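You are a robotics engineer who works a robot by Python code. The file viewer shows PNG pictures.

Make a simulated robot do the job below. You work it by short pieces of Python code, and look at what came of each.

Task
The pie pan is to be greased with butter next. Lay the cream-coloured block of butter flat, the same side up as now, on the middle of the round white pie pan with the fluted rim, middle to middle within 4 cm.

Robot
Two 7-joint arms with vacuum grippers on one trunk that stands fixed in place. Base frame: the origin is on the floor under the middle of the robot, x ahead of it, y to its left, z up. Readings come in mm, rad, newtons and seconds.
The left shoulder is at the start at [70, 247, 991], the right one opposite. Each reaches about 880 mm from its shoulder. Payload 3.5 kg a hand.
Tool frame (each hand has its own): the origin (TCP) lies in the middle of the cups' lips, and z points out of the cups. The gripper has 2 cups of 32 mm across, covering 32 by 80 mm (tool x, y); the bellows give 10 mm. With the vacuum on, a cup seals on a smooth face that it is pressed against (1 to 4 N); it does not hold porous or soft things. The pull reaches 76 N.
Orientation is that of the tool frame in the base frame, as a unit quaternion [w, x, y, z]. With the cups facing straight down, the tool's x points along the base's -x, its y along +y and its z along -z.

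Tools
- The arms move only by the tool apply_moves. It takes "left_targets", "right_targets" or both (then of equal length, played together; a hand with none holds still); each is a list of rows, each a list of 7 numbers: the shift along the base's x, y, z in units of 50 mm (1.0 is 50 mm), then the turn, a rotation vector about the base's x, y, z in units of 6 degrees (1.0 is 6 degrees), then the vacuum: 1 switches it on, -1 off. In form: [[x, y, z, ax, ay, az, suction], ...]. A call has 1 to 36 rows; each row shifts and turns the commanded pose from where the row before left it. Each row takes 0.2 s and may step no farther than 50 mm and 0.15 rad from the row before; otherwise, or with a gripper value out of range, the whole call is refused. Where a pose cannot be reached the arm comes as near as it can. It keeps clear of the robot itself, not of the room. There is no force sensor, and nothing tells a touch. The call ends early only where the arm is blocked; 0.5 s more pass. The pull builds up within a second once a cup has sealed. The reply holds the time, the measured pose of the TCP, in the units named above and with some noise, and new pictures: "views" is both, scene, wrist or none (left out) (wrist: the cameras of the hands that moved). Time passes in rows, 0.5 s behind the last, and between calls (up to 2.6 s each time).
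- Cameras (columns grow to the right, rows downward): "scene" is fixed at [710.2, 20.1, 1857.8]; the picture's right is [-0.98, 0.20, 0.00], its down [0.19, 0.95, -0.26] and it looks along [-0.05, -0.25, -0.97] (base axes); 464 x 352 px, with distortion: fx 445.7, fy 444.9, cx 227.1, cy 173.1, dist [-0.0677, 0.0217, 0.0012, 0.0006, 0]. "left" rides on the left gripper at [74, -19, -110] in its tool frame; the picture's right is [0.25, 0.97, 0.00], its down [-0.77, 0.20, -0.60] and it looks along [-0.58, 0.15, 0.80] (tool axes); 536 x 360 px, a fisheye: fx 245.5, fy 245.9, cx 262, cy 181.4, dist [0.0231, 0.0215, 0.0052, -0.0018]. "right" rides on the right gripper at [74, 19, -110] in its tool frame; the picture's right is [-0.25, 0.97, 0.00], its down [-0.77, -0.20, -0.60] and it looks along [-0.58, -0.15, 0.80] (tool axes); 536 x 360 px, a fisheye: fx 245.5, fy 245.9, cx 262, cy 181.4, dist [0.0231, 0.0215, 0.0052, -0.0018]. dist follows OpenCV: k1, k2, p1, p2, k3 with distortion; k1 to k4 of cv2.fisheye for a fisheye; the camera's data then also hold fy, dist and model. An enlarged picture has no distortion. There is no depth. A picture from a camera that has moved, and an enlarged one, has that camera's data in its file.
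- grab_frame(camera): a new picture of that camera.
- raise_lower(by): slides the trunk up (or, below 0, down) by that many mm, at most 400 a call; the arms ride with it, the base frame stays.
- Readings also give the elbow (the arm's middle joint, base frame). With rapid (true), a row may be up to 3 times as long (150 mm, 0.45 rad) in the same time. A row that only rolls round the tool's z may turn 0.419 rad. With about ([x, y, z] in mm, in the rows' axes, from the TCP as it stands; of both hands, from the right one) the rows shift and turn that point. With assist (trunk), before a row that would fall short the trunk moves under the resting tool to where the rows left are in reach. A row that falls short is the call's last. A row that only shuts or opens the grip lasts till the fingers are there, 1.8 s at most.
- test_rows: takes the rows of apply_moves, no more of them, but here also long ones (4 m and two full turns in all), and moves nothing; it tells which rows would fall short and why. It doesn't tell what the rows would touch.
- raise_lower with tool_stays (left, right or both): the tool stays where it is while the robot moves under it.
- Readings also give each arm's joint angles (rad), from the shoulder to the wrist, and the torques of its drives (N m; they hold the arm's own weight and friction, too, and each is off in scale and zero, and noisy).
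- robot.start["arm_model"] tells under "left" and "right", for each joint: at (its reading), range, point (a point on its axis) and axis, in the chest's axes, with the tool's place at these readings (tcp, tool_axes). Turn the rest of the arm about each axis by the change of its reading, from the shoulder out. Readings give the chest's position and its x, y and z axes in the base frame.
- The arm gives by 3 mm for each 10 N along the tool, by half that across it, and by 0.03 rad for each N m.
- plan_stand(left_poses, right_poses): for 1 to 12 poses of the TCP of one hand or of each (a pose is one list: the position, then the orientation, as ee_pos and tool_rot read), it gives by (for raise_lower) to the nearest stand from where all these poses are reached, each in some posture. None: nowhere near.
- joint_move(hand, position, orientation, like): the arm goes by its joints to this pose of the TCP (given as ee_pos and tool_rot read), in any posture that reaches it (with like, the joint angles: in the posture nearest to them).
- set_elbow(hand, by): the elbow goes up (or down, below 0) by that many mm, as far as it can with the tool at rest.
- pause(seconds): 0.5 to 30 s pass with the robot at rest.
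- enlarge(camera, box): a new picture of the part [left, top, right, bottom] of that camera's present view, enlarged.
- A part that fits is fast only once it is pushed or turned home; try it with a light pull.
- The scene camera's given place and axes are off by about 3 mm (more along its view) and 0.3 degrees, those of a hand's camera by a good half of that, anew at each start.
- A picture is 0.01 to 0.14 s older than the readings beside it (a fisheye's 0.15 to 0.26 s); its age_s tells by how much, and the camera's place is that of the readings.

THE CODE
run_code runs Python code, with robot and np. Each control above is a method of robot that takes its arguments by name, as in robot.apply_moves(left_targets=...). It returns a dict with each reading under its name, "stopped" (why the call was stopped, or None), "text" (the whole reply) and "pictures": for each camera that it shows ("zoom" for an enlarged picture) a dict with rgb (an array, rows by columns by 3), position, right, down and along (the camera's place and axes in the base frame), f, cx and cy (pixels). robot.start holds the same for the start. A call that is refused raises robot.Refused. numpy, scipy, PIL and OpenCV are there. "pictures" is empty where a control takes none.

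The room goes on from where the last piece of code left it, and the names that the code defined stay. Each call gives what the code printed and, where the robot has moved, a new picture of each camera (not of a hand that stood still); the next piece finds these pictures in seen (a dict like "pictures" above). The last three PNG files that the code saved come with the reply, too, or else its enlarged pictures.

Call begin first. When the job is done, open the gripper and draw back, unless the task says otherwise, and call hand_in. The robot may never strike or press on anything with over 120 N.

Request:
begin()

```text
The code runs in /workdir/runs/start0.
time_s: 0.0
left_ee_pos: [562.0, 128.8, 1186.5]
left_tool_rot: [0.0, 0.0, 1.0, 0.0]
left_joint angles: [2.717, -0.134, 0.211, 0.993, 0.239, -1.709, 0.01]
left_joint torques: [15.45, 4.4, 0.2, -6.2, 0.01, 0.0, -0.11]
left_elbow: [243.0, 190.2, 1298.7]
right_ee_pos: [509.0, -318.1, 1186.7]
right_tool_rot: [0.0, 0.0, 1.0, 0.0]
right_joint angles: [2.904, 0.068, -0.202, 1.279, -0.38, -1.618, 0.168]
right_joint torques: [12.62, -2.86, 0.08, -7.0, -0.02, -0.04, 0.01]
right_elbow: [183.9, -275.6, 1331.0]
trunk travel left (down, up): [-487.0, 353.0]
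chest position: [0.6, -0.1, 991.1]
chest axes: [[1.0, -0.0002, -0.0001], [0.0002, 1.0, 0.0001], [0.0001, -0.0001, 1.0]]
at 0 s; pictures: scene, right, left
```

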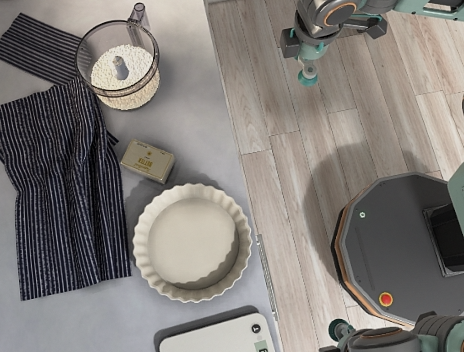

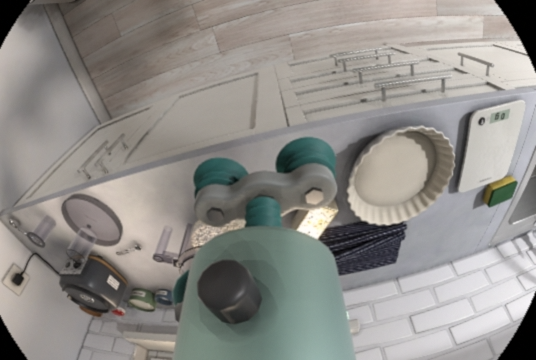

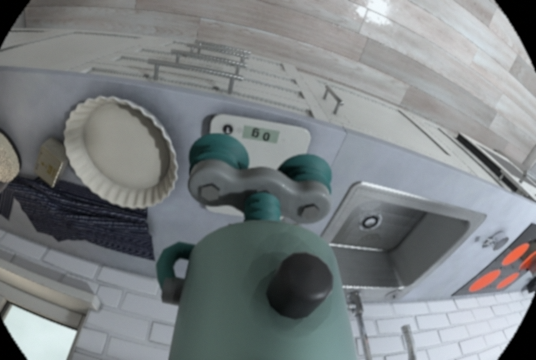

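```python
for k,v in robot.start.items():
    if k not in('pictures',): print(k, v if k!='text' else '')
for c,p in robot.start['pictures'].items():
    print(c,{k:v for k,v in p.items() if k!='rgb'})
z=robot.enlarge(camera='scene',box=[100,120,200,200])
z2=robot.enlarge(camera='scene',box=[110,165,280,315])
print({k:v for k,v in z['pictures']['zoom'].items() if k!='rgb'})
```

```text
stopped None
text 
time_s 0.0
left_ee_pos [562.0, 128.8, 1186.5]
left_tool_rot [0.0, 0.0, 1.0, 0.0]
left_joint angles [2.717, -0.134, 0.211, 0.993, 0.239, -1.709, 0.01]
left_joint torques [15.45, 4.4, 0.2, -6.2, 0.01, 0.0, -0.11]
left_elbow [243.0, 190.2, 1298.7]
right_ee_pos [509.0, -318.1, 1186.7]
right_tool_rot [0.0, 0.0, 1.0, 0.0]
right_joint angles [2.904, 0.068, -0.202, 1.279, -0.38, -1.618, 0.168]
right_joint torques [12.62, -2.86, 0.08, -7.0, -0.02, -0.04, 0.01]
right_elbow [183.9, -275.6, 1331.0]
trunk travel left (down, up) [-487.0, 353.0]
chest position [0.6, -0.1, 991.1]
chest axes [[1.0, -0.0002, -0.0001], [0.0002, 1.0, 0.0001], [0.0001, -0.0001, 1.0]]
arm_model {'left': {'at': [2.7166, -0.13369, 0.21066, 0.99379, 0.23841, -1.70868, 0.01065], 'range': [[-1.15192, 2.96706], [-0.40143, 2.56563], [-2.56563, 2.56563], [0.03491, 2.51327], [-1.46608, 1.46608], [-2.00713, 2.00713], [-3.00197, 3.00197]], 'point': [[69.9, 174.3, 0.1], [69.9, 246.8, 0.1], [113.6, 232.5, 96.8], [243.1, 192.8, 309.3], [484.6, 129.7, 374.4], [561.6, 128.9, 385.0], [561.6, 128.9, 330.0]], 'axis': [[0.0, -1.0, 0.0001], [-0.9111, 0.0, 0.4121], [-0.4084, 0.1332, -0.903], [0.2442, 0.9692, 0.0325], [-0.1375, 0.0015, 0.9905], [-0.0107, -0.9999, 0.0], [0.0, 0.0, 1.0]], 'slides': [False, False, False, False, False, False, False], 'tcp': [561.6, 128.9, 195.0], 'tool_axes': [[-1.0, 0.0001, 0.0], [0.0001, 1.0, 0.0], [0.0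, 0.0, -1.0]]}, 'right': {'at': [2.90353, 0.06824, -0.20228, 1.27915, -0.38048, -1.61879, 0.16773], 'range': [[-1.15192, 2.96706], [-0.40143, 2.56563], [-2.56563, 2.56563], [0.03491, 2.51327], [-1.46608, 1.46608], [-2.00713, 2.00713], [-3.00197, 3.00197]], 'point': [[69.9, -174.1, 0.1], [69.9, -246.6, 0.1], [95.1, -253.9, 104.0], [183.3, -277.2, 338.9], [431.9, -331.6, 381.4], [508.4, -318.7, 385.2], [508.4, -318.7, 330.2]], 'axis': [[0.0, -1.0, 0.0001], [0.9718, 0.0, -0.2357], [0.2351, -0.0682, 0.9696], [0.2109, 0.9773, 0.0176], [0.0476, 0.0077, -0.9988], [0.1667, -0.986, 0.0003], [0.0003, -0.0003, -1.0]], 'slides': [False, False, False, False, False, False, False], 'tcp': [508.4, -318.7, 195.2], 'tool_axes': [[-1.0, 0.0003, -0.0003], [0.0003, 1.0, -0.0003], [0.0003, -0.0003, -1.0]]}}
scene {'position': array([ 710.2,   20.1, 1857.8]), 'right': array([-0.9804,  0.1968,  0.    ]), 'down': array([ 0.1903,  0.9479, -0.2556]), 'along': array([-0.0503, -0.2506, -0.9668]), 'f': 445.7, 'cx': 227.1, 'cy': 173.1, 'fy': 444.9, 'dist': array([-0.0677,  0.0217,  0.0012,  0.0006,  0.    ]), 'model': 'radial', 'age_s': 0.027}
right {'position': array([ 435. , -299.4, 1295.4]), 'right': array([ 0.253 ,  0.9675, -0.0016]), 'down': array([ 0.771 , -0.2007,  0.6045]), 'along': array([ 0.5845, -0.1541, -0.7967]), 'f': 245.5, 'cx': 262.0, 'cy': 181.4, 'fy': 245.9, 'dist': array([ 0.0231,  0.0215,  0.0052, -0.0018]), 'model': 'fisheye', 'age_s': 0.202}
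left {'position': array([ 488.5,  108.3, 1295.9]), 'right': array([-2.513e-01,  9.679e-01,  2.000e-04]), 'down': array([0.7716, 0.2002, 0.6037]), 'along': array([ 0.5844,  0.1519, -0.7972]), 'f': 245.5, 'cx': 262.0, 'cy': 181.4, 'fy': 245.9, 'dist': array([ 0.0231,  0.0215,  0.0052, -0.0018]), 'model': 'fisheye', 'age_s': 0.187}
{'position': array([ 710.2,   20.1, 1857.8]), 'right': array([-0.9804,  0.1968,  0.    ]), 'down': array([ 0.1903,  0.9479, -0.2556]), 'along': array([-0.0503, -0.2506, -0.9668]), 'f': 1959.0, 'cx': 572.9, 'cy': 235.4, 'age_s': 0.027}
at 0 s; pictures: 002_zoom.png, 003_zoom.png
```

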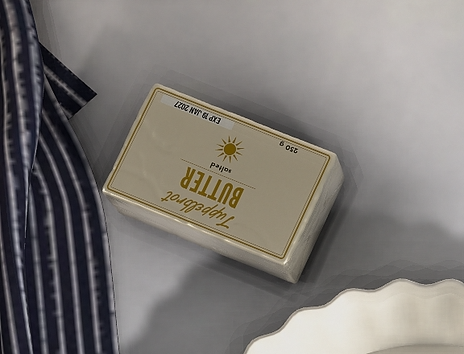

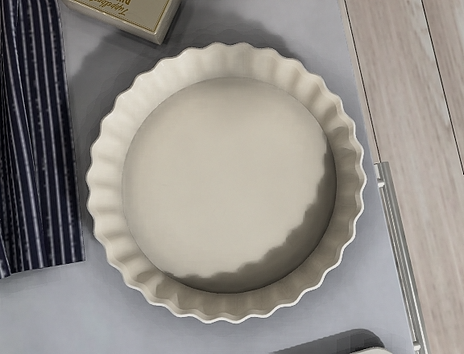

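```python
import cv2
from PIL import Image
zs=z['pictures']['zoom']; zs2=z2['pictures']['zoom']
zl=robot.enlarge(camera='left',box=[10,80,190,220])['pictures']['zoom']
zr=robot.enlarge(camera='right',box=[285,110,465,250])['pictures']['zoom']
for p in (zs,zs2,zl,zr): print({k:v for k,v in p.items() if k!='rgb'},p['rgb'].shape)
```

```text
{'position': array([ 710.2,   20.1, 1857.8]), 'right': array([-0.9804,  0.1968,  0.    ]), 'down': array([ 0.1903,  0.9479, -0.2556]), 'along': array([-0.0503, -0.2506, -0.9668]), 'f': 1959.0, 'cx': 572.9, 'cy': 235.4, 'age_s': 0.027} (354, 464, 3)
{'position': array([ 710.2,   20.1, 1857.8]), 'right': array([-0.9804,  0.1968,  0.    ]), 'down': array([ 0.1903,  0.9479, -0.2556]), 'along': array([-0.0503, -0.2506, -0.9668]), 'f': 1040.8, 'cx': 307.9, 'cy': 19.1, 'age_s': 0.027} (354, 464, 3)
{'position': array([ 488.5,  108.3, 1295.9]), 'right': array([-2.513e-01,  9.679e-01,  2.000e-04]), 'down': array([0.7716, 0.2002, 0.6037]), 'along': array([ 0.5844,  0.1519, -0.7972]), 'f': 410.0, 'cx': 660.1, 'cy': 353.0, 'age_s': 0.187} (536, 536, 3)
{'position': array([ 435. , -299.4, 1295.4]), 'right': array([ 0.253 ,  0.9675, -0.0016]), 'down': array([ 0.771 , -0.2007,  0.6045]), 'along': array([ 0.5845, -0.1541, -0.7967]), 'f': 545.5, 'cx': -51.6, 'cy': 272.2, 'age_s': 0.202} (536, 536, 3)
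at 0 s; pictures: 004_zoom.png, 005_zoom.png
```

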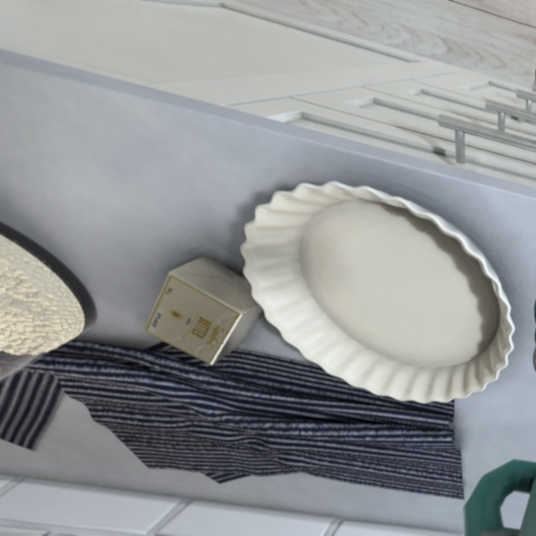

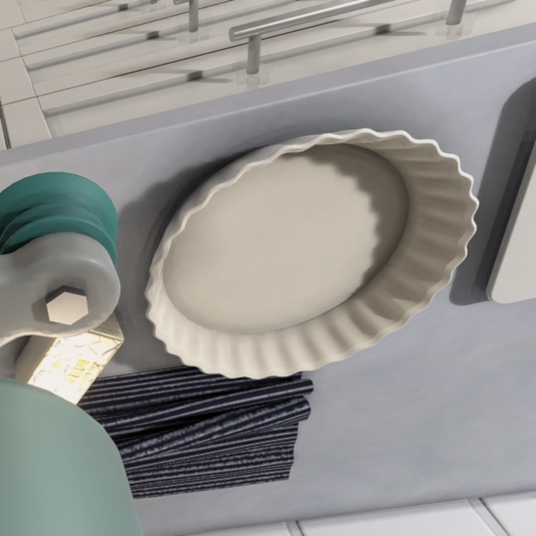

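```python
zl2=robot.enlarge(camera='left',box=[28,130,76,195])['pictures']['zoom']
print({k:v for k,v in zl2.items() if k!='rgb'},zl2['rgb'].shape)
def ray(p,u,v):
    d=p['along']+p['right']*(u-p['cx'])/p['f']+p['down']*(v-p['cy'])/p.get('fy',p['f'])
    return np.array(p['position'],float), d/np.linalg.norm(d)
def tri(*rs):
    A=np.zeros((3,3));b=np.zeros(3)
    for o,d in rs:
        M=np.eye(3)-np.outer(d,d);A+=M;b+=M@o
    x=np.linalg.solve(A,b)
    return x,[round(float(np.linalg.norm(np.cross(x-o,d))),1) for o,d in rs]
def onz(p,u,v,zz):
    o,d=ray(p,u,v);return o+d*(zz-o[2])/d[2]
def proj(p,X):
    q=np.asarray(X,float)-p['position']
    return np.array([p['cx']+p['f']*(q@p['right'])/(q@p['along']),p['cy']+p.get('fy',p['f'])*(q@p['down'])/(q@p['along'])])
np.set_printoptions(precision=1,suppress=True)
print(tri(ray(zs,229,148),ray(zl,176,315)))
for a,b in [((156,84),(146,331)),((335,152),(169,272)),((286,264),(244,313)),((103,190),(212,365))]:
    print(tri(ray(zs,*a),ray(zl,*b)))
```

```text
{'position': array([ 488.5,  108.3, 1295.9]), 'right': array([-2.513e-01,  9.679e-01,  2.000e-04]), 'down': array([0.7716, 0.2002, 0.6037]), 'along': array([ 0.5844,  0.1519, -0.7972]), 'f': 1293.5, 'cx': 1725.1, 'cy': 407.8, 'age_s': 0.187} (536, 536, 3)
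(array([ 814.7, -292.4,  954.3]), [3.8, 3.8])
(array([ 845.1, -332. ,  952.9]), [3.4, 3.4])
(array([ 765. , -280.6,  952.7]), [3.6, 3.6])
(array([ 797.7, -230.5,  951.5]), [3.4, 3.4])
(array([ 877.7, -283.8,  953.3]), [3.7, 3.7])
at 0 s; pictures: 006_zoom.png
```

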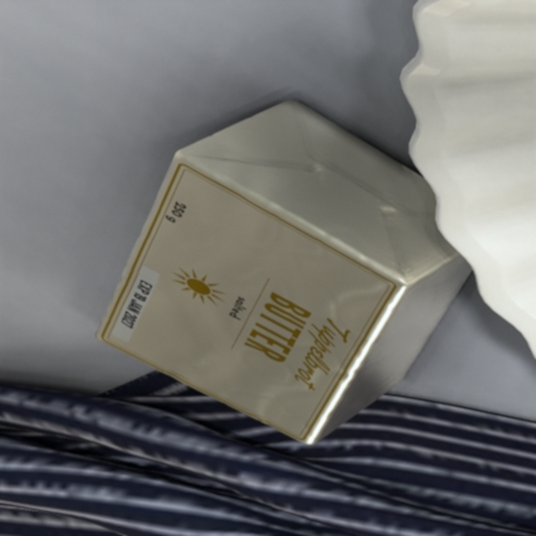

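```python
from scipy.optimize import least_squares
# butter bottom corner
top=tri(ray(zs,335,152),ray(zl2,177,153));print(top)
for zz in (900,905,910,915,920): print(zz,onz(zl2,290,99,zz),onz(zs,295,284,zz))
# pan floor circle points
ps=[(124,170),(131,137),(160,102),(200,81),(240,77),(280,88),(315,118),(335,160),(335,205),(320,245),(280,280),(230,293),(180,283),(140,245),(123,205)]
pl=[(302,245),(308,222),(330,203),(360,199),(305,275),(325,315),(365,348),(420,367),(460,365),(488,345),(499,315)]
pr=[(163,275),(175,305),(210,329),(250,334),(300,322),(350,297),(390,255),(409,205),(400,172),(370,149)]
def res(x,sets):
    r=[]
    for p,pts in sets:
        for u,v in pts:
            X=onz(p,u,v,x[2]); r.append(np.hypot(X[0]-x[0],X[1]-x[1])-x[3])
    return r
s=least_squares(res,[750,-100,915,100],args=([(zs2,ps),(zl,pl),(zr,pr)],));print('floor',s.x,np.abs(s.fun).max())
ps=[(87,178),(101,122),(140,74),(190,48),(245,43),(297,60),(340,98),(362,150),(363,207),(341,260),(297,302),(240,322),(177,315),(125,283),(94,235)]
pl=[(241,249),(257,207),(302,183),(335,182),(370,187),(430,212),(485,258),(515,325),(498,378),(450,401),(400,400),(350,385),(300,352),(264,315)]
pr=[(146,295),(155,335),(205,374),(260,379),(320,368),(390,333),(450,280),(476,228),(472,175),(435,141),(370,128),(300,137),(240,162),(190,200)]
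s=least_squares(res,[750,-100,915,100],args=([(zs2,ps),(zl,pl),(zr,pr)],));print('rim',s.x,np.abs(s.fun).max())
zb=robot.enlarge(camera='scene',box=[60,0,180,120])['pictures']['zoom']
zbr=robot.enlarge(camera='right',box=[120,190,260,310])['pictures']['zoom']
```

```text
(array([ 765.2, -280.5,  952.7]), [3.5, 3.5])
900 [ 774.  -299.5  900. ] [ 802.2 -230.9  900. ]
905 [ 770.4 -294.3  905. ] [ 801.7 -229.6  905. ]
910 [ 766.8 -289.2  910. ] [ 801.3 -228.3  910. ]
915 [ 763.2 -284.   915. ] [ 800.8 -227.   915. ]
920 [ 759.6 -278.9  920. ] [ 800.3 -225.6  920. ]
floor [759.4 -94.1 917.6  97. ] 5.473404427244574
rim [760.1 -94.2 950.8 122.1] 6.170959047764583
at 0 s; pictures: 007_zoom.png, 008_zoom.png
```

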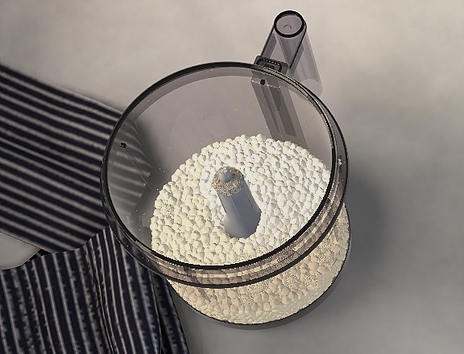

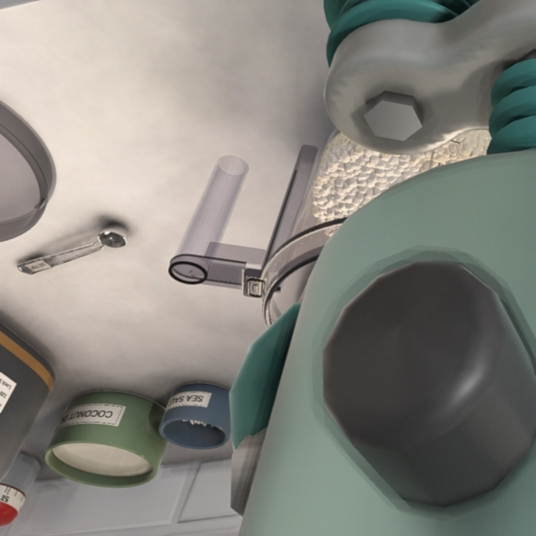

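```python
from scipy.spatial.transform import Rotation as R
print(tri(ray(zb,289,23),ray(zbr,188,268)))
print(tri(ray(zb,270,65),ray(zbr,254,285)))
h=tri(ray(zb,270,65),ray(zbr,254,285))[0][2]
for uv in [(104,170),(220,63),(340,160),(230,268),(290,240),(150,245)]: print(uv,onz(zb,*uv,h))
def quat(yaw):
    r=R.from_euler('z',yaw,degrees=True)*R.from_quat([0,1,0,0])
    x,y,zz,w=r.as_quat();return [w,x,y,zz]
print(robot.plan_stand(right_poses=[[821,-282,950]+quat(57.3),[821,-282,1060]+quat(57.3),[760,-94,1060]+quat(57.3),[760,-94,955]+quat(57.3)])['text'])
rows=[[(821-509)/50,(-282+318)/50,(1080-1186.7)/50,0,0,57.3/6,-1],[0,0,-130/50,0,0,0,-1],[0,0,110/50,0,0,0,-1],[-61/50,188/50,0,0,0,0,-1],[0,0,-100/50,0,0,0,-1]]
print(robot.test_rows(right_targets=rows)['text'])
```

```text
(array([ 780.5, -614.1, 1013.8]), [3.3, 3.3])
(array([ 799.5, -576.9, 1019.6]), [3.4, 3.4])
(104, 170) [ 931.3 -510.1 1019.6]
(220, 63) [ 836.4 -581.9 1019.6]
(340, 160) [ 761.1 -484.2 1019.6]
(230, 268) [ 851.6 -414.6 1019.6]
(290, 240) [ 806.4 -427.9 1019.6]
(150, 245) [ 905.6 -443.8 1019.6]
by: None
right hand would fall short: row 1, 2, 3, 4, 5 (row 1: the arm is stretched; short by 154.0 mm and 0.471 rad; no clear posture reaches the last pose from here; it does with the tool turned by [0.105, -0.506, 0.0] rad about the base axes; with assist the robot looks for a place from which the rows are in reach)
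at 0 s; pictures: scene
```

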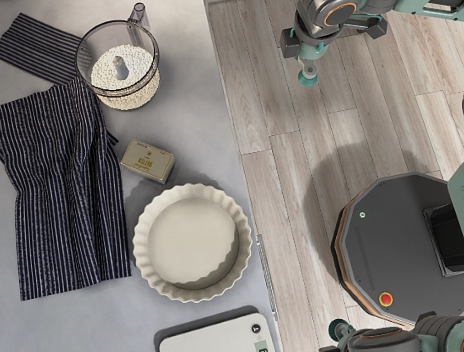

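```python
R0=R.from_quat([0,1,0,0])
def rot(yaw,tilt=0,tdir=0):
    # tool z leans towards azimuth tdir by tilt deg
    ax=np.array([np.sin(np.radians(tdir)),-np.cos(np.radians(tdir)),0])
    return R.from_rotvec(ax*np.radians(tilt))*R.from_euler('z',yaw,degrees=True)*R0
def q(r):
    x,y,zz,w=r.as_quat();return [float(w),float(x),float(y),float(zz)]
print(rot(0,20,0).apply([0,0,1]))
for tilt in (0,5,10,15,20,25):
    lo,hi=650,900;by=None
    for i in range(7):
        m=(lo+hi)/2
        r=robot.plan_stand(right_poses=[[m,-275,950]+q(rot(57,tilt,0))])
        if r.get('by') is None: hi=m
        else: lo=m;by=r['by']
    print(tilt,lo,by)
print(r)
```

```text
[ 0.3  0.  -0.9]
0 726.171875 100.0
5 741.796875 100.0
10 759.375 100.0
15 775.0 100.0
20 790.625 100.0
25 806.25 100.0
{'stopped': None, 'text': 'by: None', 'by': None, 'pictures': {}}
at 0 s; pictures: scene
```

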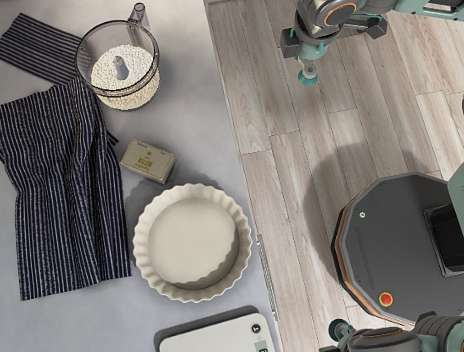

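```python
from scipy.optimize import minimize
AM=robot.start['arm_model']
def fk(hand,qq,full=False):
    m=AM[hand];Rr=np.eye(3);t=np.zeros(3);pts=[]
    for i in range(7):
        a=np.array(m['axis'][i]);a=a/np.linalg.norm(a);p=np.array(m['point'][i])
        pts.append(Rr@p+t)
        Ri=R.from_rotvec(a*(qq[i]-m['at'][i])).as_matrix()
        t=Rr@(p-Ri@p)+t;Rr=Rr@Ri
    P=Rr@np.array(m['tcp'])+t;A=Rr@np.array(m['tool_axes']).T
    return (P,A,pts) if full else (P,A)
np.set_printoptions(precision=2,suppress=True)
rng=np.random.default_rng(0)
def maxreach(hand,y,r,margin=0.02):
    best=None;Rt=r.as_matrix()
    bnds=[(a+margin,b-margin) for a,b in AM[hand]['range']]
    for k in range(8):
        x0=np.array([rng.uniform(a,b) for a,b in bnds]) if k else np.array(AM[hand]['at'])
        cons={'type':'eq','fun':lambda x:np.r_[(fk(hand,x)[0][1]-y)/200,R.from_matrix(fk(hand,x)[1]@Rt.T).as_rotvec()]}
        s=minimize(lambda x:-fk(hand,x)[0][0]/200,x0,bounds=bnds,constraints=[cons],method='SLSQP')
        if s.success and (best is None or s.fun<best.fun): best=s
    return fk(hand,best.x)[0],best.x
for tilt in (0,10,20,30): print(tilt,maxreach('right',-275,rot(57,tilt,0)))
```

```text
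0 (array([ 763.08, -275.  , -189.88]), array([ 1.66,  0.04, -0.  ,  0.18, -0.  , -1.48, -1.04]))
10 (array([ 796.07, -275.  , -187.01]), array([ 1.66,  0.04,  0.  ,  0.18, -0.  , -1.3 , -1.04]))
20 (array([ 828.06, -275.  , -178.47]), array([ 1.66,  0.04,  0.01,  0.18, -0.  , -1.13, -1.04]))
30 (array([ 858.09, -275.  , -164.5 ]), array([ 1.66,  0.04,  0.02,  0.18, -0.  , -0.95, -1.04]))
at 0 s; pictures: none, as the robot has not moved
```

```python
r=robot.raise_lower(by=140);print(r['text'])
st=r
def cur(r,hand='right'):
    w,x,y,zz=r[hand+'_tool_rot'];return np.array(r[hand+'_ee_pos'],float),R.from_quat([x,y,zz,w])
def row(p0,r0,p1,r1,g):
    return [*((np.array(p1)-p0)/50).tolist(),*(np.degrees((r1*r0.inv()).as_rotvec())/6).tolist(),g]
p0,r0=cur(st)
for x,tilt in [(720,0),(740,0),(750,0),(760,0),(780,10),(790,10),(800,15),(810,20),(820,20)]:
    r1=rot(57,tilt,0)
    rows=[row(p0,r0,[600,-275,1000],r1,-1),row(np.array([600,-275,1000.]),r1,[x,-275,950],r1,-1)]
    print(x,tilt,robot.test_rows(right_targets=rows)['text'])
```

```text
time_s: 2.3
left_ee_pos: [561.8, 129.4, 1325.6]
left_tool_rot: [0.0, 0.0, 1.0, 0.0]
left_joint angles: [2.717, -0.131, 0.211, 0.995, 0.222, -1.709, 0.026]
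left_joint torques: [14.95, 4.32, 0.0, -6.39, -0.06, -0.09, -0.1]
left_elbow: [243.0, 190.6, 1441.7]
right_ee_pos: [508.6, -318.9, 1325.4]
right_tool_rot: [0.0, 0.0, 1.0, 0.0]
right_joint angles: [2.904, 0.068, -0.201, 1.279, -0.367, -1.62, 0.157]
right_joint torques: [12.42, -2.35, 0.28, -7.38, -0.04, -0.07, 0.06]
right_elbow: [183.7, -279.7, 1470.9]
trunk travel left (down, up): [-627.0, 213.0]
chest position: [-0.5, -0.2, 1130.4]
chest axes: [[1.0, 0.0, -0.0004], [0.0, 1.0, 0.0], [0.0004, 0.0, 1.0]]
720 0 every row is in reach
740 0 every row is in reach
750 0 every row is in reach
760 0 every row is in reach
780 10 every row is in reach
790 10 every row is in reach
800 15 every row is in reach
810 20 every row is in reach
820 20 every row is in reach
at 2 s; pictures: scene, right, left
```

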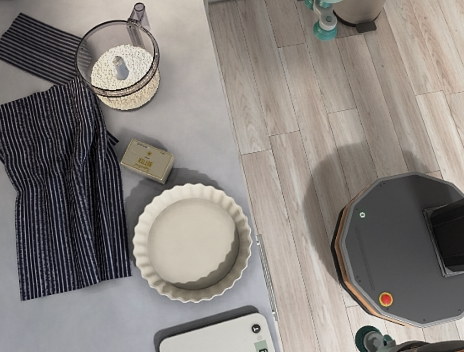

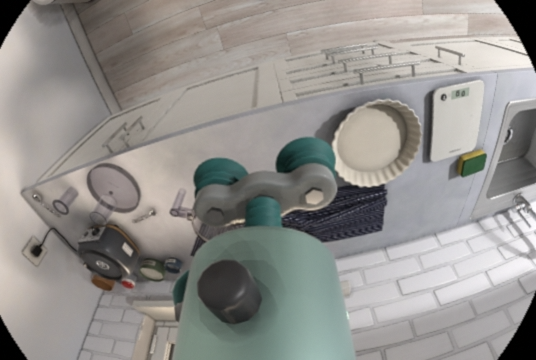

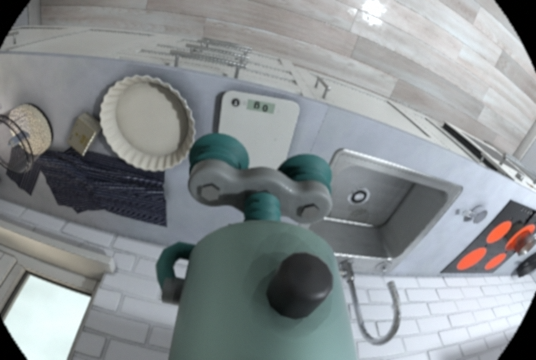

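```python
from scipy.spatial.transform import Slerp
CMD={'right':cur(st,'right'),'left':cur(st,'left')}
def mkrows(hand,wps,g,step=25,astep=5):
    p0,r0=CMD[hand];rows=[]
    for p1,r1 in wps:
        p1=np.array(p1,float)
        ang=np.degrees((r1*r0.inv()).magnitude())
        n=max(1,int(np.ceil(max(np.linalg.norm(p1-p0)/step,ang/astep))))
        rw=row(p0,r0,p1,r1,g)
        rows+= [[v/n for v in rw[:6]]+[g]]*n
        p0,r0=p1,r1
    return rows,(p0,r0)
def go(hand,wps,g,step=25,astep=5,views='none',test=True):
    global st
    rows,end=mkrows(hand,wps,g,step,astep)
    assert len(rows)<=36,len(rows)
    if test:
        t=robot.test_rows(**{hand+'_targets':rows})['text']
        if 'every row' not in t: print('TEST:',t);return None
    st=robot.apply_moves(**{hand+'_targets':rows},views=views)
    p,r_=cur(st,hand)
    CMD[hand]=end if not st['stopped'] else (p,r_)
    print('stopped',st['stopped'],'pos',p,'err',p-end[0],'rot err deg',np.degrees((r_*end[1].inv()).as_rotvec()))
    print(' q',st[hand+'_joint angles'],'tau',st[hand+'_joint torques'],'chest',st['chest position'],'elbow',st[hand+'_elbow'])
    return st
go('right',[([600,-275,1150],rot(35)),([720,-270,1040],rot(70))],-1)
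```

```text
stopped None pos [ 719.6 -270.  1041.9] err [-0.4  0.   1.9] rot err deg [ 0.06  0.32 -0.11]
 q [2.047, 0.051, -0.194, 0.674, -0.675, -1.332, -0.696] tau [24.05, -1.21, -0.67, -6.62, -0.12, 0.06, 0.04] chest [-0.1, 0.1, 1131.1] elbow [402.1, -269.6, 1265.2]
at 6 s; pictures: scene, right
```

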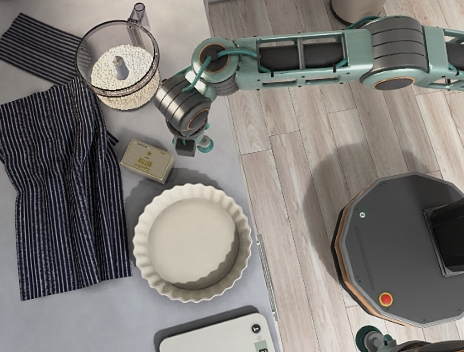

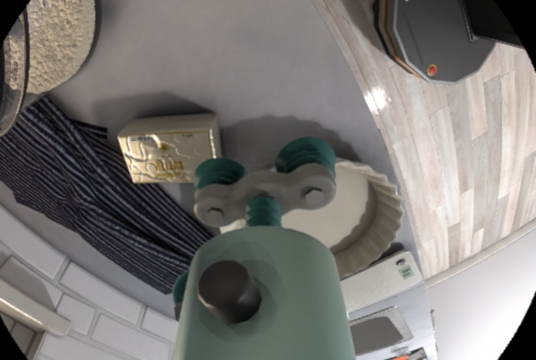

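```python
zr3=robot.enlarge(camera='right',box=[108,85,238,205])['pictures']['zoom']
print({k:v for k,v in zr3.items() if k!='rgb'})
zs3=robot.enlarge(camera='scene',box=[110,90,240,200])['pictures']['zoom']
```

```text
{'position': array([ 678. , -331.1, 1149.8]), 'right': array([-0.82,  0.57,  0.  ]), 'down': array([0.46, 0.66, 0.6 ]), 'along': array([ 0.34,  0.5 , -0.8 ]), 'f': 818.5, 'cx': 616.2, 'cy': 415.5, 'age_s': 0.189}
at 6 s; pictures: 069_zoom.png, 070_zoom.png
```

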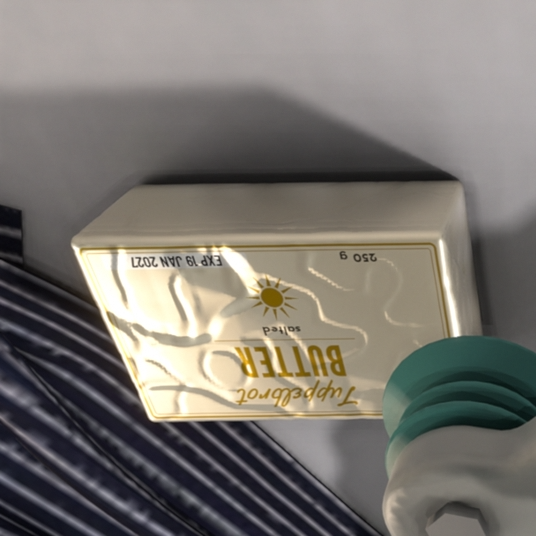

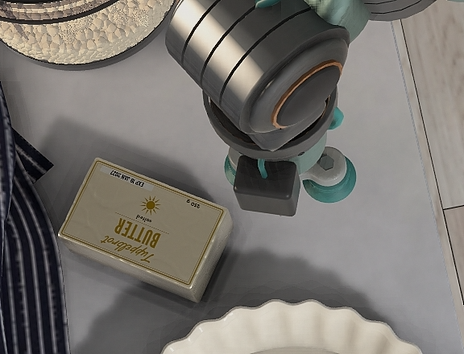

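```python
for name,a,b,c in [('sun',(229,148),(198,286),(271,297)),('A',(156,84),(95,337),(71,242)),('B',(335,152),(177,153),(444,236)),('D',(103,190),(311,444),(152,422))]:
    print(name,tri(ray(zs,*a),ray(zl2,*b),ray(zr3,*c)),tri(ray(zl2,*b),ray(zr3,*c)),tri(ray(zs,*a),ray(zr3,*c)))
print('Bbot',tri(ray(zl2,290,99),ray(zr3,462,182)))
for zz in (905,910,915): print(onz(zr3,462,182,zz),onz(zr3,135,186,zz))
```

```text
sun (array([ 815.5 , -294.03,  952.38]), [4.2, 3.9, 0.9]) (array([ 812.91, -295.49,  954.81]), [1.2, 1.2]) (array([ 818.99, -293.01,  946.84]), [1.1, 1.1])
A (array([ 845.43, -333.99,  952.43]), [4.7, 3.9, 1.3]) (array([ 842.51, -335.28,  955.01]), [1.0, 1.0]) (array([ 849.35, -333.68,  946.79]), [2.0, 2.0])
B (array([ 765.44, -281.02,  952.09]), [3.5, 3.4, 0.3]) (array([ 763.44, -282.18,  954.1 ]), [1.2, 1.2]) (array([ 767.98, -279.95,  946.78]), [0.0, 0.0])
D (array([ 878.61, -285.35,  951.79]), [4.2, 3.7, 1.0]) (array([ 875.66, -286.85,  954.12]), [1.0, 1.0]) (array([ 882.02, -284.12,  947.9 ]), [1.6, 1.6])
Bbot (array([ 763.9 , -282.62,  916.58]), [1.6, 1.6])
[ 769.89 -279.67  905.  ] [ 853.55 -336.11  905.  ]
[ 768.01 -280.72  910.  ] [ 849.97 -336.    910.  ]
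[ 766.14 -281.77  915.  ] [ 846.38 -335.9   915.  ]
at 6 s; pictures: none, as the robot has not moved
```

```python
RP=rot(70,6.5,-2)
go('right',[([765,-267.5,1000],RP),([779.5,-267.5,970],RP)],-1,step=10,astep=2)
def cups(s):
    p,r_=cur(s);return p+r_.apply([0,-24,0]),p+r_.apply([0,24,0])
print(cups(st))
zr4=robot.enlarge(camera='right',box=[130,70,360,240])['pictures']['zoom']
zl4=robot.enlarge(camera='left',box=[45,95,125,175])['pictures']['zoom']
```

```text
stopped None pos [ 777.5 -267.3  970.4] err [-2.   0.2  0.4] rot err deg [ 0.21 -0.09  0.1 ]
 q [1.742, 0.061, -0.086, 0.264, -0.379, -1.347, -0.918] tau [25.36, -0.08, 0.16, -7.22, 0.05, 0.1, -0.05] chest [0.3, 0.0, 1131.1] elbow [426.3, -271.3, 1159.0]
(array([ 799.92, -275.47,  972.99]), array([ 755.08, -259.13,  967.81]))
at 9 s; pictures: scene, right, 073_zoom.png, 074_zoom.png
```

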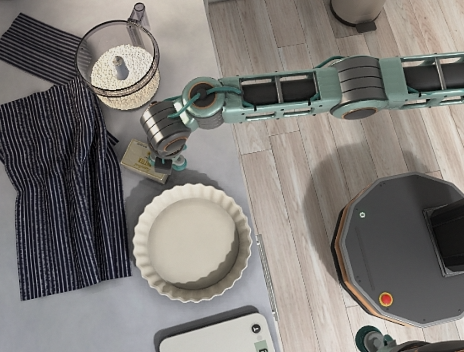

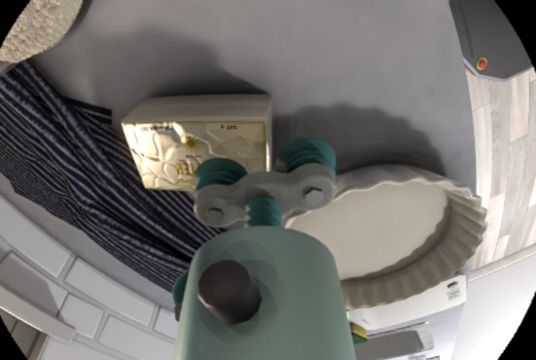

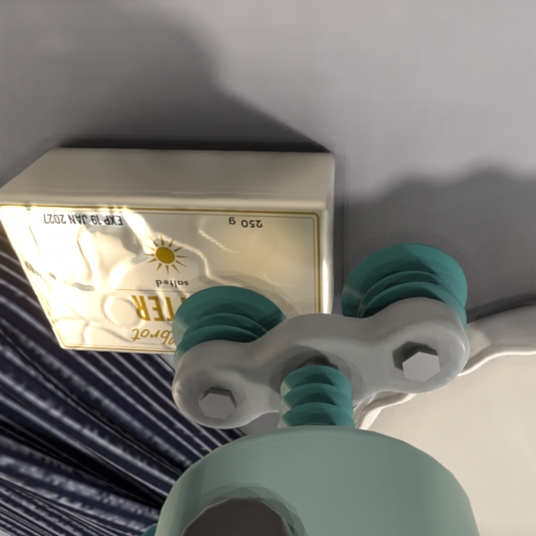

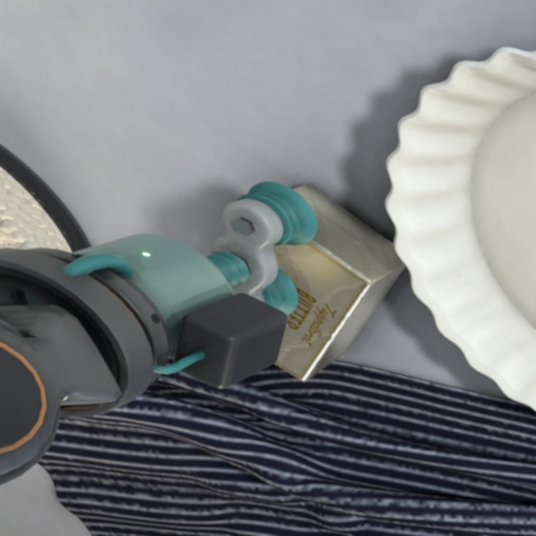

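```python
print('sun',tri(ray(zr3,271,297),ray(zr4,165,255)))
print('D',tri(ray(zr3,152,422),ray(zr4,62,349)))
print('B',tri(ray(zr3,444,236),ray(zr4,328,204)))
go('right',[([780,-267.5,955],RP)],-1,step=5,astep=2)
print(cups(st))
zr5=robot.enlarge(camera='right',box=[130,70,360,240])['pictures']['zoom']
zl5=robot.enlarge(camera='left',box=[70,110,120,160])['pictures']['zoom']
```

```text
sun (array([ 828.24, -291.21,  934.12]), [0.5, 0.5])
D (array([ 893.14, -283.23,  938.46]), [0.2, 0.2])
B (array([ 766.61, -281.01,  947.59]), [1.2, 1.2])
stopped None pos [ 779.8 -266.7  955.1] err [-0.2  0.8  0.1] rot err deg [ 0.21 -0.09  0.1 ]
 q [1.744, 0.054, -0.091, 0.314, -0.335, -1.3, -0.958] tau [25.67, 0.01, -0.2, -7.05, -0.05, 0.1, 0.03] chest [0.3, -0.1, 1131.2] elbow [426.9, -270.8, 1162.2]
(array([ 802.22, -274.87,  957.69]), array([ 757.38, -258.53,  952.51]))
at 10 s; pictures: scene, right, 078_zoom.png, 079_zoom.png
```

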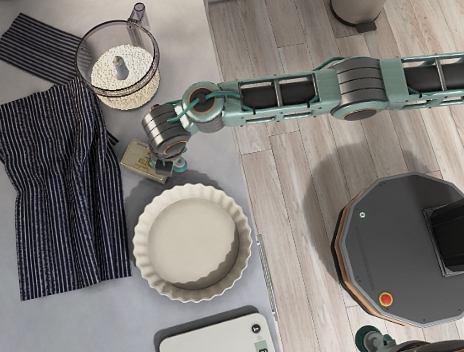

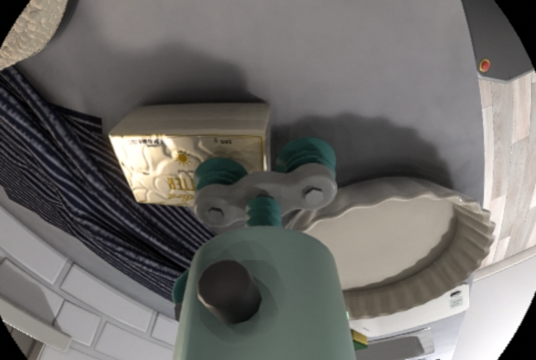

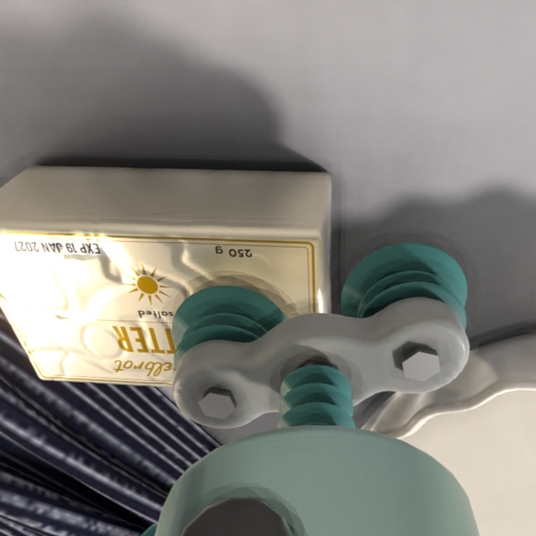

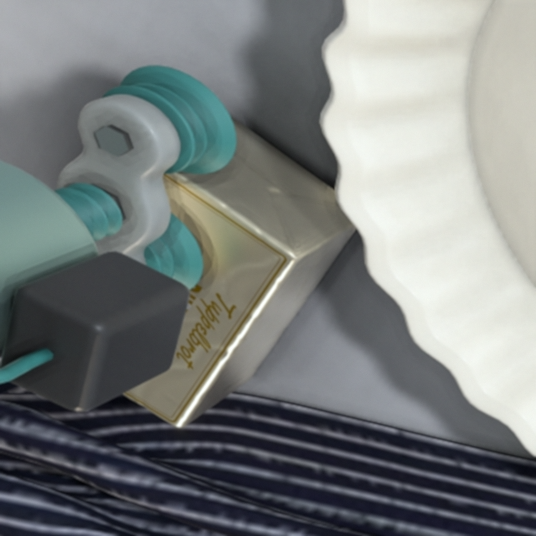

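```python
print('D',tri(ray(zl5,179,427),ray(zr5,38,379)),tri(ray(zl5,179,427),ray(zr4,62,349)),tri(ray(zr4,62,349),ray(zr5,38,379)))
print('B',tri(ray(zl5,165,173),ray(zr5,326,237)),tri(ray(zr4,328,204),ray(zr5,326,237)))
print('sun',tri(ray(zr4,165,255),ray(zr5,147,285)),tri(ray(zs,229,148),ray(zr5,147,285)),tri(ray(zl2,198,286),ray(zr5,147,285)))
from PIL import ImageDraw
def overlay(p,curves,name):
    im=Image.fromarray(p['rgb']).copy();d=ImageDraw.Draw(im)
    for c in curves: d.line([tuple(proj(p,X)) for X in c],fill=(255,0,0),width=1)
    im.save(name)
def lips(s):
    p,r_=cur(s);a=np.linspace(0,2*np.pi,40)
    return [p+r_.apply(np.c_[16*np.cos(a),yy+16*np.sin(a),0*a]) for yy in(-24,24)]
overlay(zl5,lips(st),'a.png');overlay(zr5,lips(st),'b.png')
```

```text
D (array([ 876.12, -289.61,  953.55]), [1.1, 1.1]) (array([ 874.59, -288.42,  953.62]), [0.2, 0.2]) (array([ 853.9 , -294.86,  970.09]), [1.0, 1.0])
B (array([ 774.65, -276.74,  942.48]), [5.5, 5.5]) (array([ 759.36, -289.16,  967.07]), [0.1, 0.1])
sun (array([ 804.26, -300.15,  965.94]), [0.7, 0.7]) (array([ 819.48, -293.7 ,  946.48]), [1.8, 1.8]) (array([ 813.92, -297.17,  953.42]), [1.0, 1.0])
at 10 s; pictures: a.png, b.png
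```

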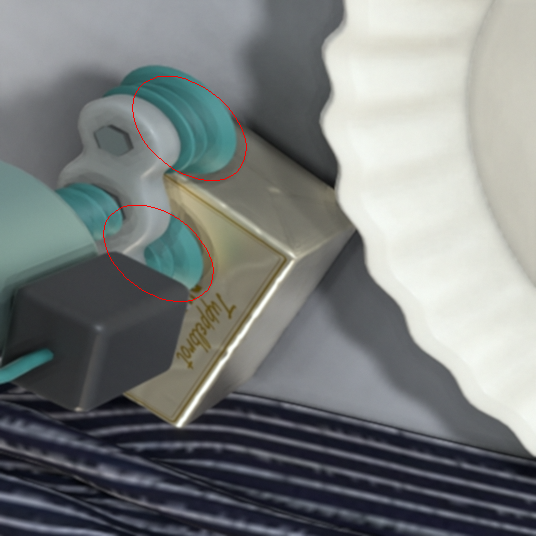

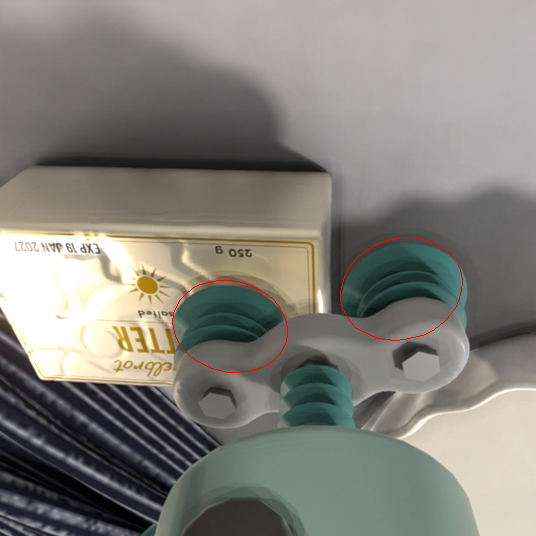

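```python
go('right',[([780,-267.5,946],RP)],1,step=2,astep=2)
st=robot.pause(seconds=1.0);print(cur(st)[0],st['right_joint torques'])
zr6=robot.enlarge(camera='right',box=[130,70,360,240])['pictures']['zoom']
zl6=robot.enlarge(camera='left',box=[70,110,120,160])['pictures']['zoom']
```

```text
stopped None pos [ 781.1 -267.7  950.8] err [ 1.1 -0.2  4.8] rot err deg [-0.59 -0.93  0.06]
 q [1.742, 0.047, -0.115, 0.328, -0.347, -1.267, -0.942] tau [-1.8, 0.33, -0.87, 6.56, 0.06, -0.01, 0.0] chest [-1.7, 0.7, 1130.2] elbow [427.6, -263.2, 1162.1]
[ 781.2 -267.6  950.4] [-4.06, -0.78, 0.01, 8.11, -0.35, -0.35, 0.0]
at 12 s; pictures: scene, right, 084_zoom.png, 085_zoom.png
```

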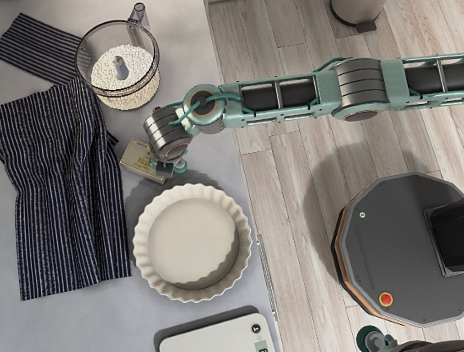

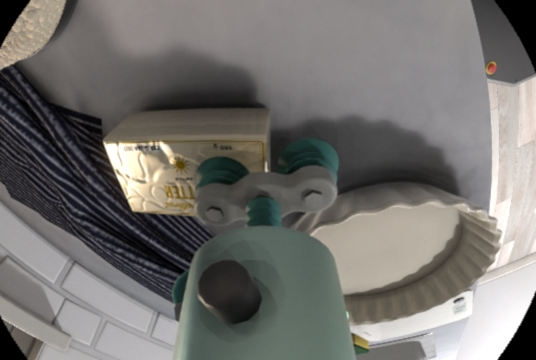

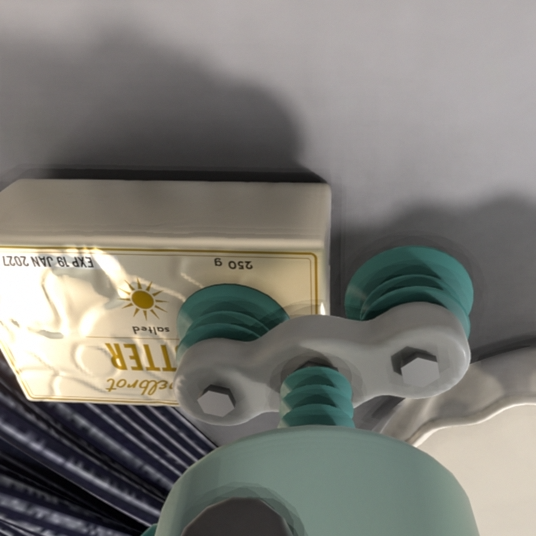

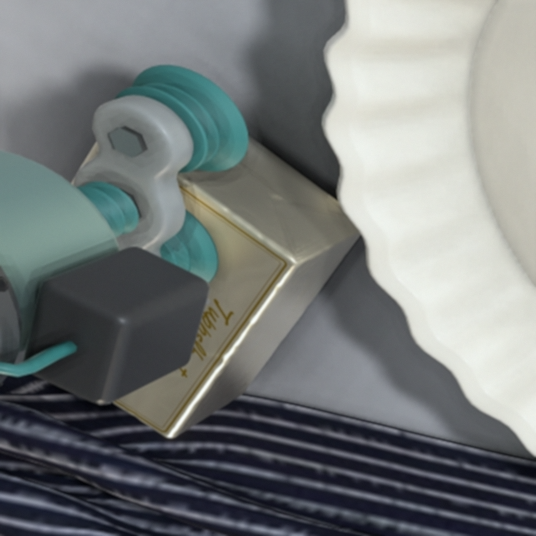

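```python
go('right',[([779,-267.5,962],RP)],1,step=4,astep=2)
st=robot.pause(seconds=1.0);print(cur(st)[0],st['right_joint torques'])
zr7=robot.enlarge(camera='right',box=[90,70,360,240])['pictures']['zoom']
zl7=robot.enlarge(camera='left',box=[70,110,120,160])['pictures']['zoom']
```

```text
stopped None pos [ 782.4 -268.4  963.8] err [ 3.4 -0.9  1.8] rot err deg [-0.16 -0.35  0.08]
 q [1.747, 0.049, -0.082, 0.3, -0.293, -1.316, -0.991] tau [1.47, -0.97, -0.45, 5.97, -0.32, -0.9, 0.03] chest [-0.1, -1.1, 1131.7] elbow [425.5, -266.2, 1162.8]
[ 782.7 -267.6  962.5] [1.05, -0.66, -0.27, 6.02, -0.27, -0.81, 0.05]
at 15 s; pictures: scene, right, 090_zoom.png, 091_zoom.png
```

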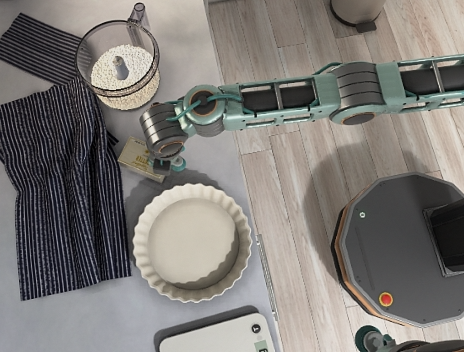

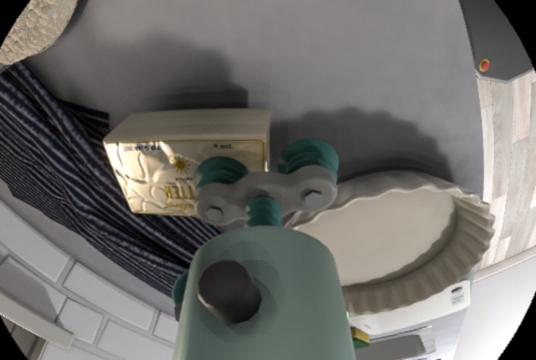

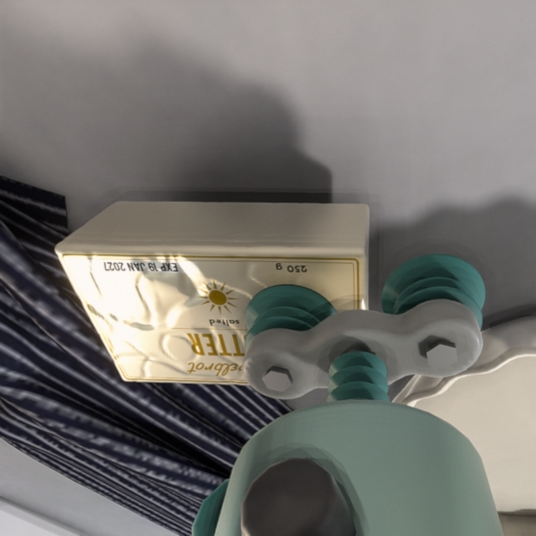

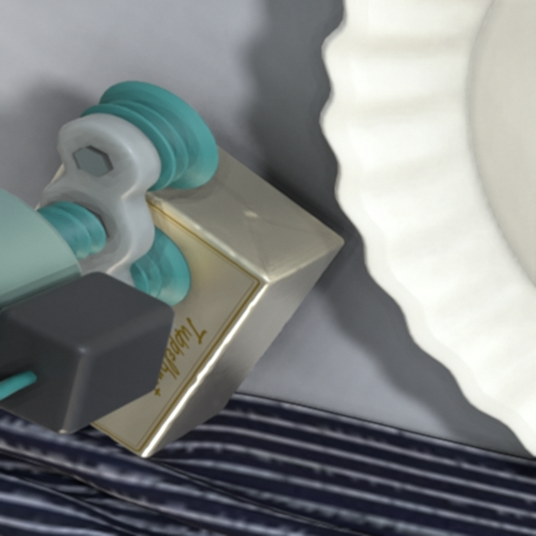

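```python
go('right',[([774,-267.5,995],RP),([745,-267.5,1020],rot(70))],1,step=7,astep=1.2)
st=robot.pause(seconds=0.6);print(cur(st)[0],st['right_joint torques'])
s8=st
zr8=robot.enlarge(camera='right',box=[90,70,360,240])['pictures']['zoom']
zl8=robot.enlarge(camera='left',box=[50,105,120,175])['pictures']['zoom']
zs8=robot.enlarge(camera='scene',box=[110,100,210,190])['pictures']['zoom']
```

```text
stopped None pos [ 744.6 -266.9 1020. ] err [-0.4  0.6  0. ] rot err deg [ 0.13 -0.19  0.05]
 q [1.925, 0.059, -0.091, 0.499, -0.431, -1.408, -0.881] tau [0.93, -0.86, -0.37, 5.88, -0.2, -0.81, -0.03] chest [-0.7, 0.2, 1135.0] elbow [413.9, -269.4, 1231.6]
[ 748.7 -267.4 1019.6] [1.26, -0.91, -0.59, 6.27, -0.27, -0.83, 0.02]
at 20 s; pictures: scene, right, 096_zoom.png, 097_zoom.png, 098_zoom.png
```

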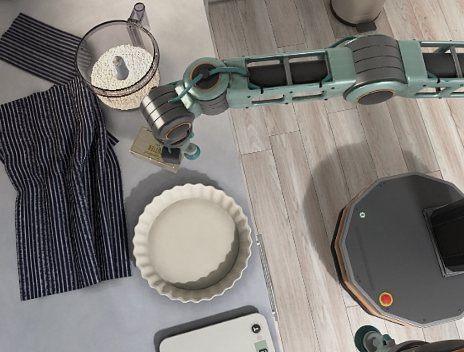

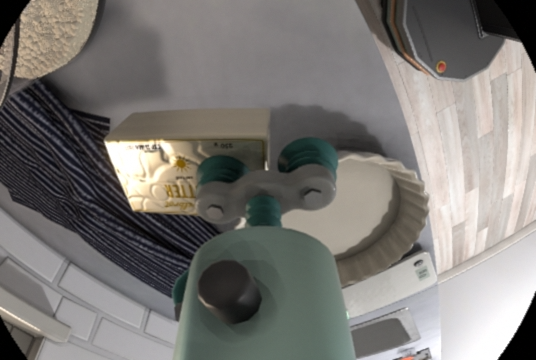

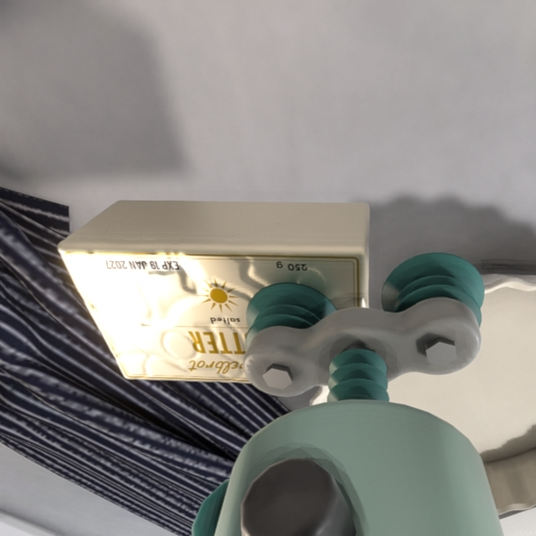

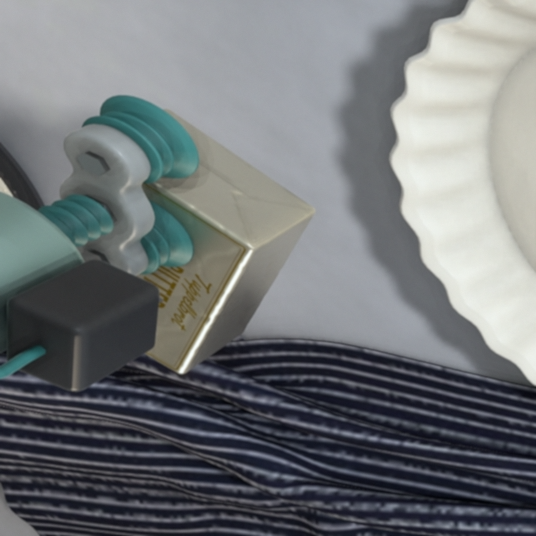

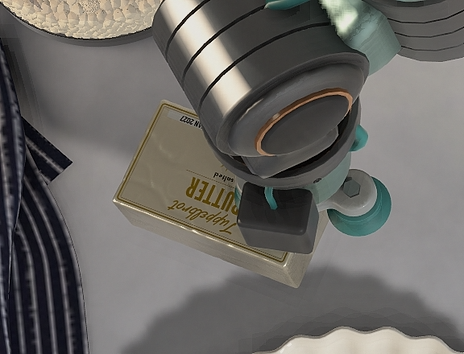

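```python
def corner(n,L,W,H):
    sx={'A':1,'D':1,'B':-1,'C':-1}[n[0]];sy={'A':-1,'B':-1,'C':1,'D':1}[n[0]]
    return np.array([sx*L/2,sy*W/2,0 if n[1]=='t' else -H])
def fitbox(obs,x0,dims=None):
    def f(x):
        r_=R.from_rotvec(x[3:6]);d=dims if dims is not None else x[6:9];out=[]
        for k,(p,pts,w) in enumerate(obs):
            off=x[9+2*k:11+2*k]
            for n,uv in pts.items():
                X=x[:3]+r_.apply(corner(n,*d));dist=np.linalg.norm(X-p['position'])
                out+=list(((proj(p,X)-uv)/p['f']-off/1000)*dist/0.7)
            out+=list(off/w)
        return out
    s=least_squares(f,np.r_[x0,0,0,-0.58,95,59,38,np.zeros(2*len(obs))])
    return s
obs=[(zr8,{'At':(58,246),'Bt':(364,248),'Dt':(124,379),'Ab':(118,201),'Bb':(369,203)},4),
     (zl8,{'Ct':(249,247),'Dt':(181,374),'Cb':(315,210)},5),
     (zs8,{'At':(163,98),'Dt':(112,199),'Cb':(297,288)},6)]
s=fitbox(obs,[790,-283,1020]);print(s.x,np.round(s.fun,1))
rb=R.from_rotvec(s.x[3:6]);print('normal',rb.apply([0,0,1])*100,'euler',rb.as_euler('zyx',degrees=True))
print('offset',s.x[:3]-cur(s8)[0], 'cam pos',zr8['position'])
```

```text
[ 791.33 -286.09 1016.88    0.03    0.06   -0.59   97.1    59.13   37.97
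    1.32    0.56    2.21    1.16   -0.97   -5.76] [-1.2 -0.8  0.1 -0.1  0.2  0.5  1.2  0.6 -0.2 -0.2  0.3  0.1  1.1  0.4
 -0.5 -0.4 -0.4  0.1  0.4  0.2 -0.8  0.4  0.4  0.   0.4 -0.6 -0.2 -1. ]
normal [ 4.57 -4.09 99.81] euler [-33.62   2.62   2.35]
offset [ 42.63 -18.69  -2.72] cam pos [ 705.8 -330.1 1129.2]
at 20 s; pictures: none, as the robot has not moved
```

```python
RL=rot(70,3.2,-42)
go('right',[([735,-200,1020],rot(70,1,-42)),([717.4,-75.5,1015],RL)],1,step=12,astep=1.2)
st=robot.pause(seconds=0.6);print(cur(st)[0],st['right_joint torques'])
s9=st
zr9=robot.enlarge(camera='right',box=[60,40,380,280])['pictures']['zoom']
zl9=robot.enlarge(camera='left',box=[90,65,210,185])['pictures']['zoom']
zs9=robot.enlarge(camera='scene',box=[110,165,280,315])['pictures']['zoom']
```

```text
stopped None pos [ 718.4  -76.5 1014.6] err [ 1.  -1.  -0.4] rot err deg [-0.06  0.13 -0.05]
 q [2.026, -0.257, -0.042, 0.689, -0.368, -1.276, -0.651] tau [0.84, 0.47, -0.03, 6.12, -0.43, -0.64, 0.0] chest [-0.7, 0.2, 1134.8] elbow [392.6, -158.9, 1259.2]
[ 718.3  -76.4 1014.6] [0.62, 0.03, 0.1, 5.66, -0.38, -0.71, 0.04]
at 25 s; pictures: scene, right, 103_zoom.png, 104_zoom.png, 105_zoom.png
```

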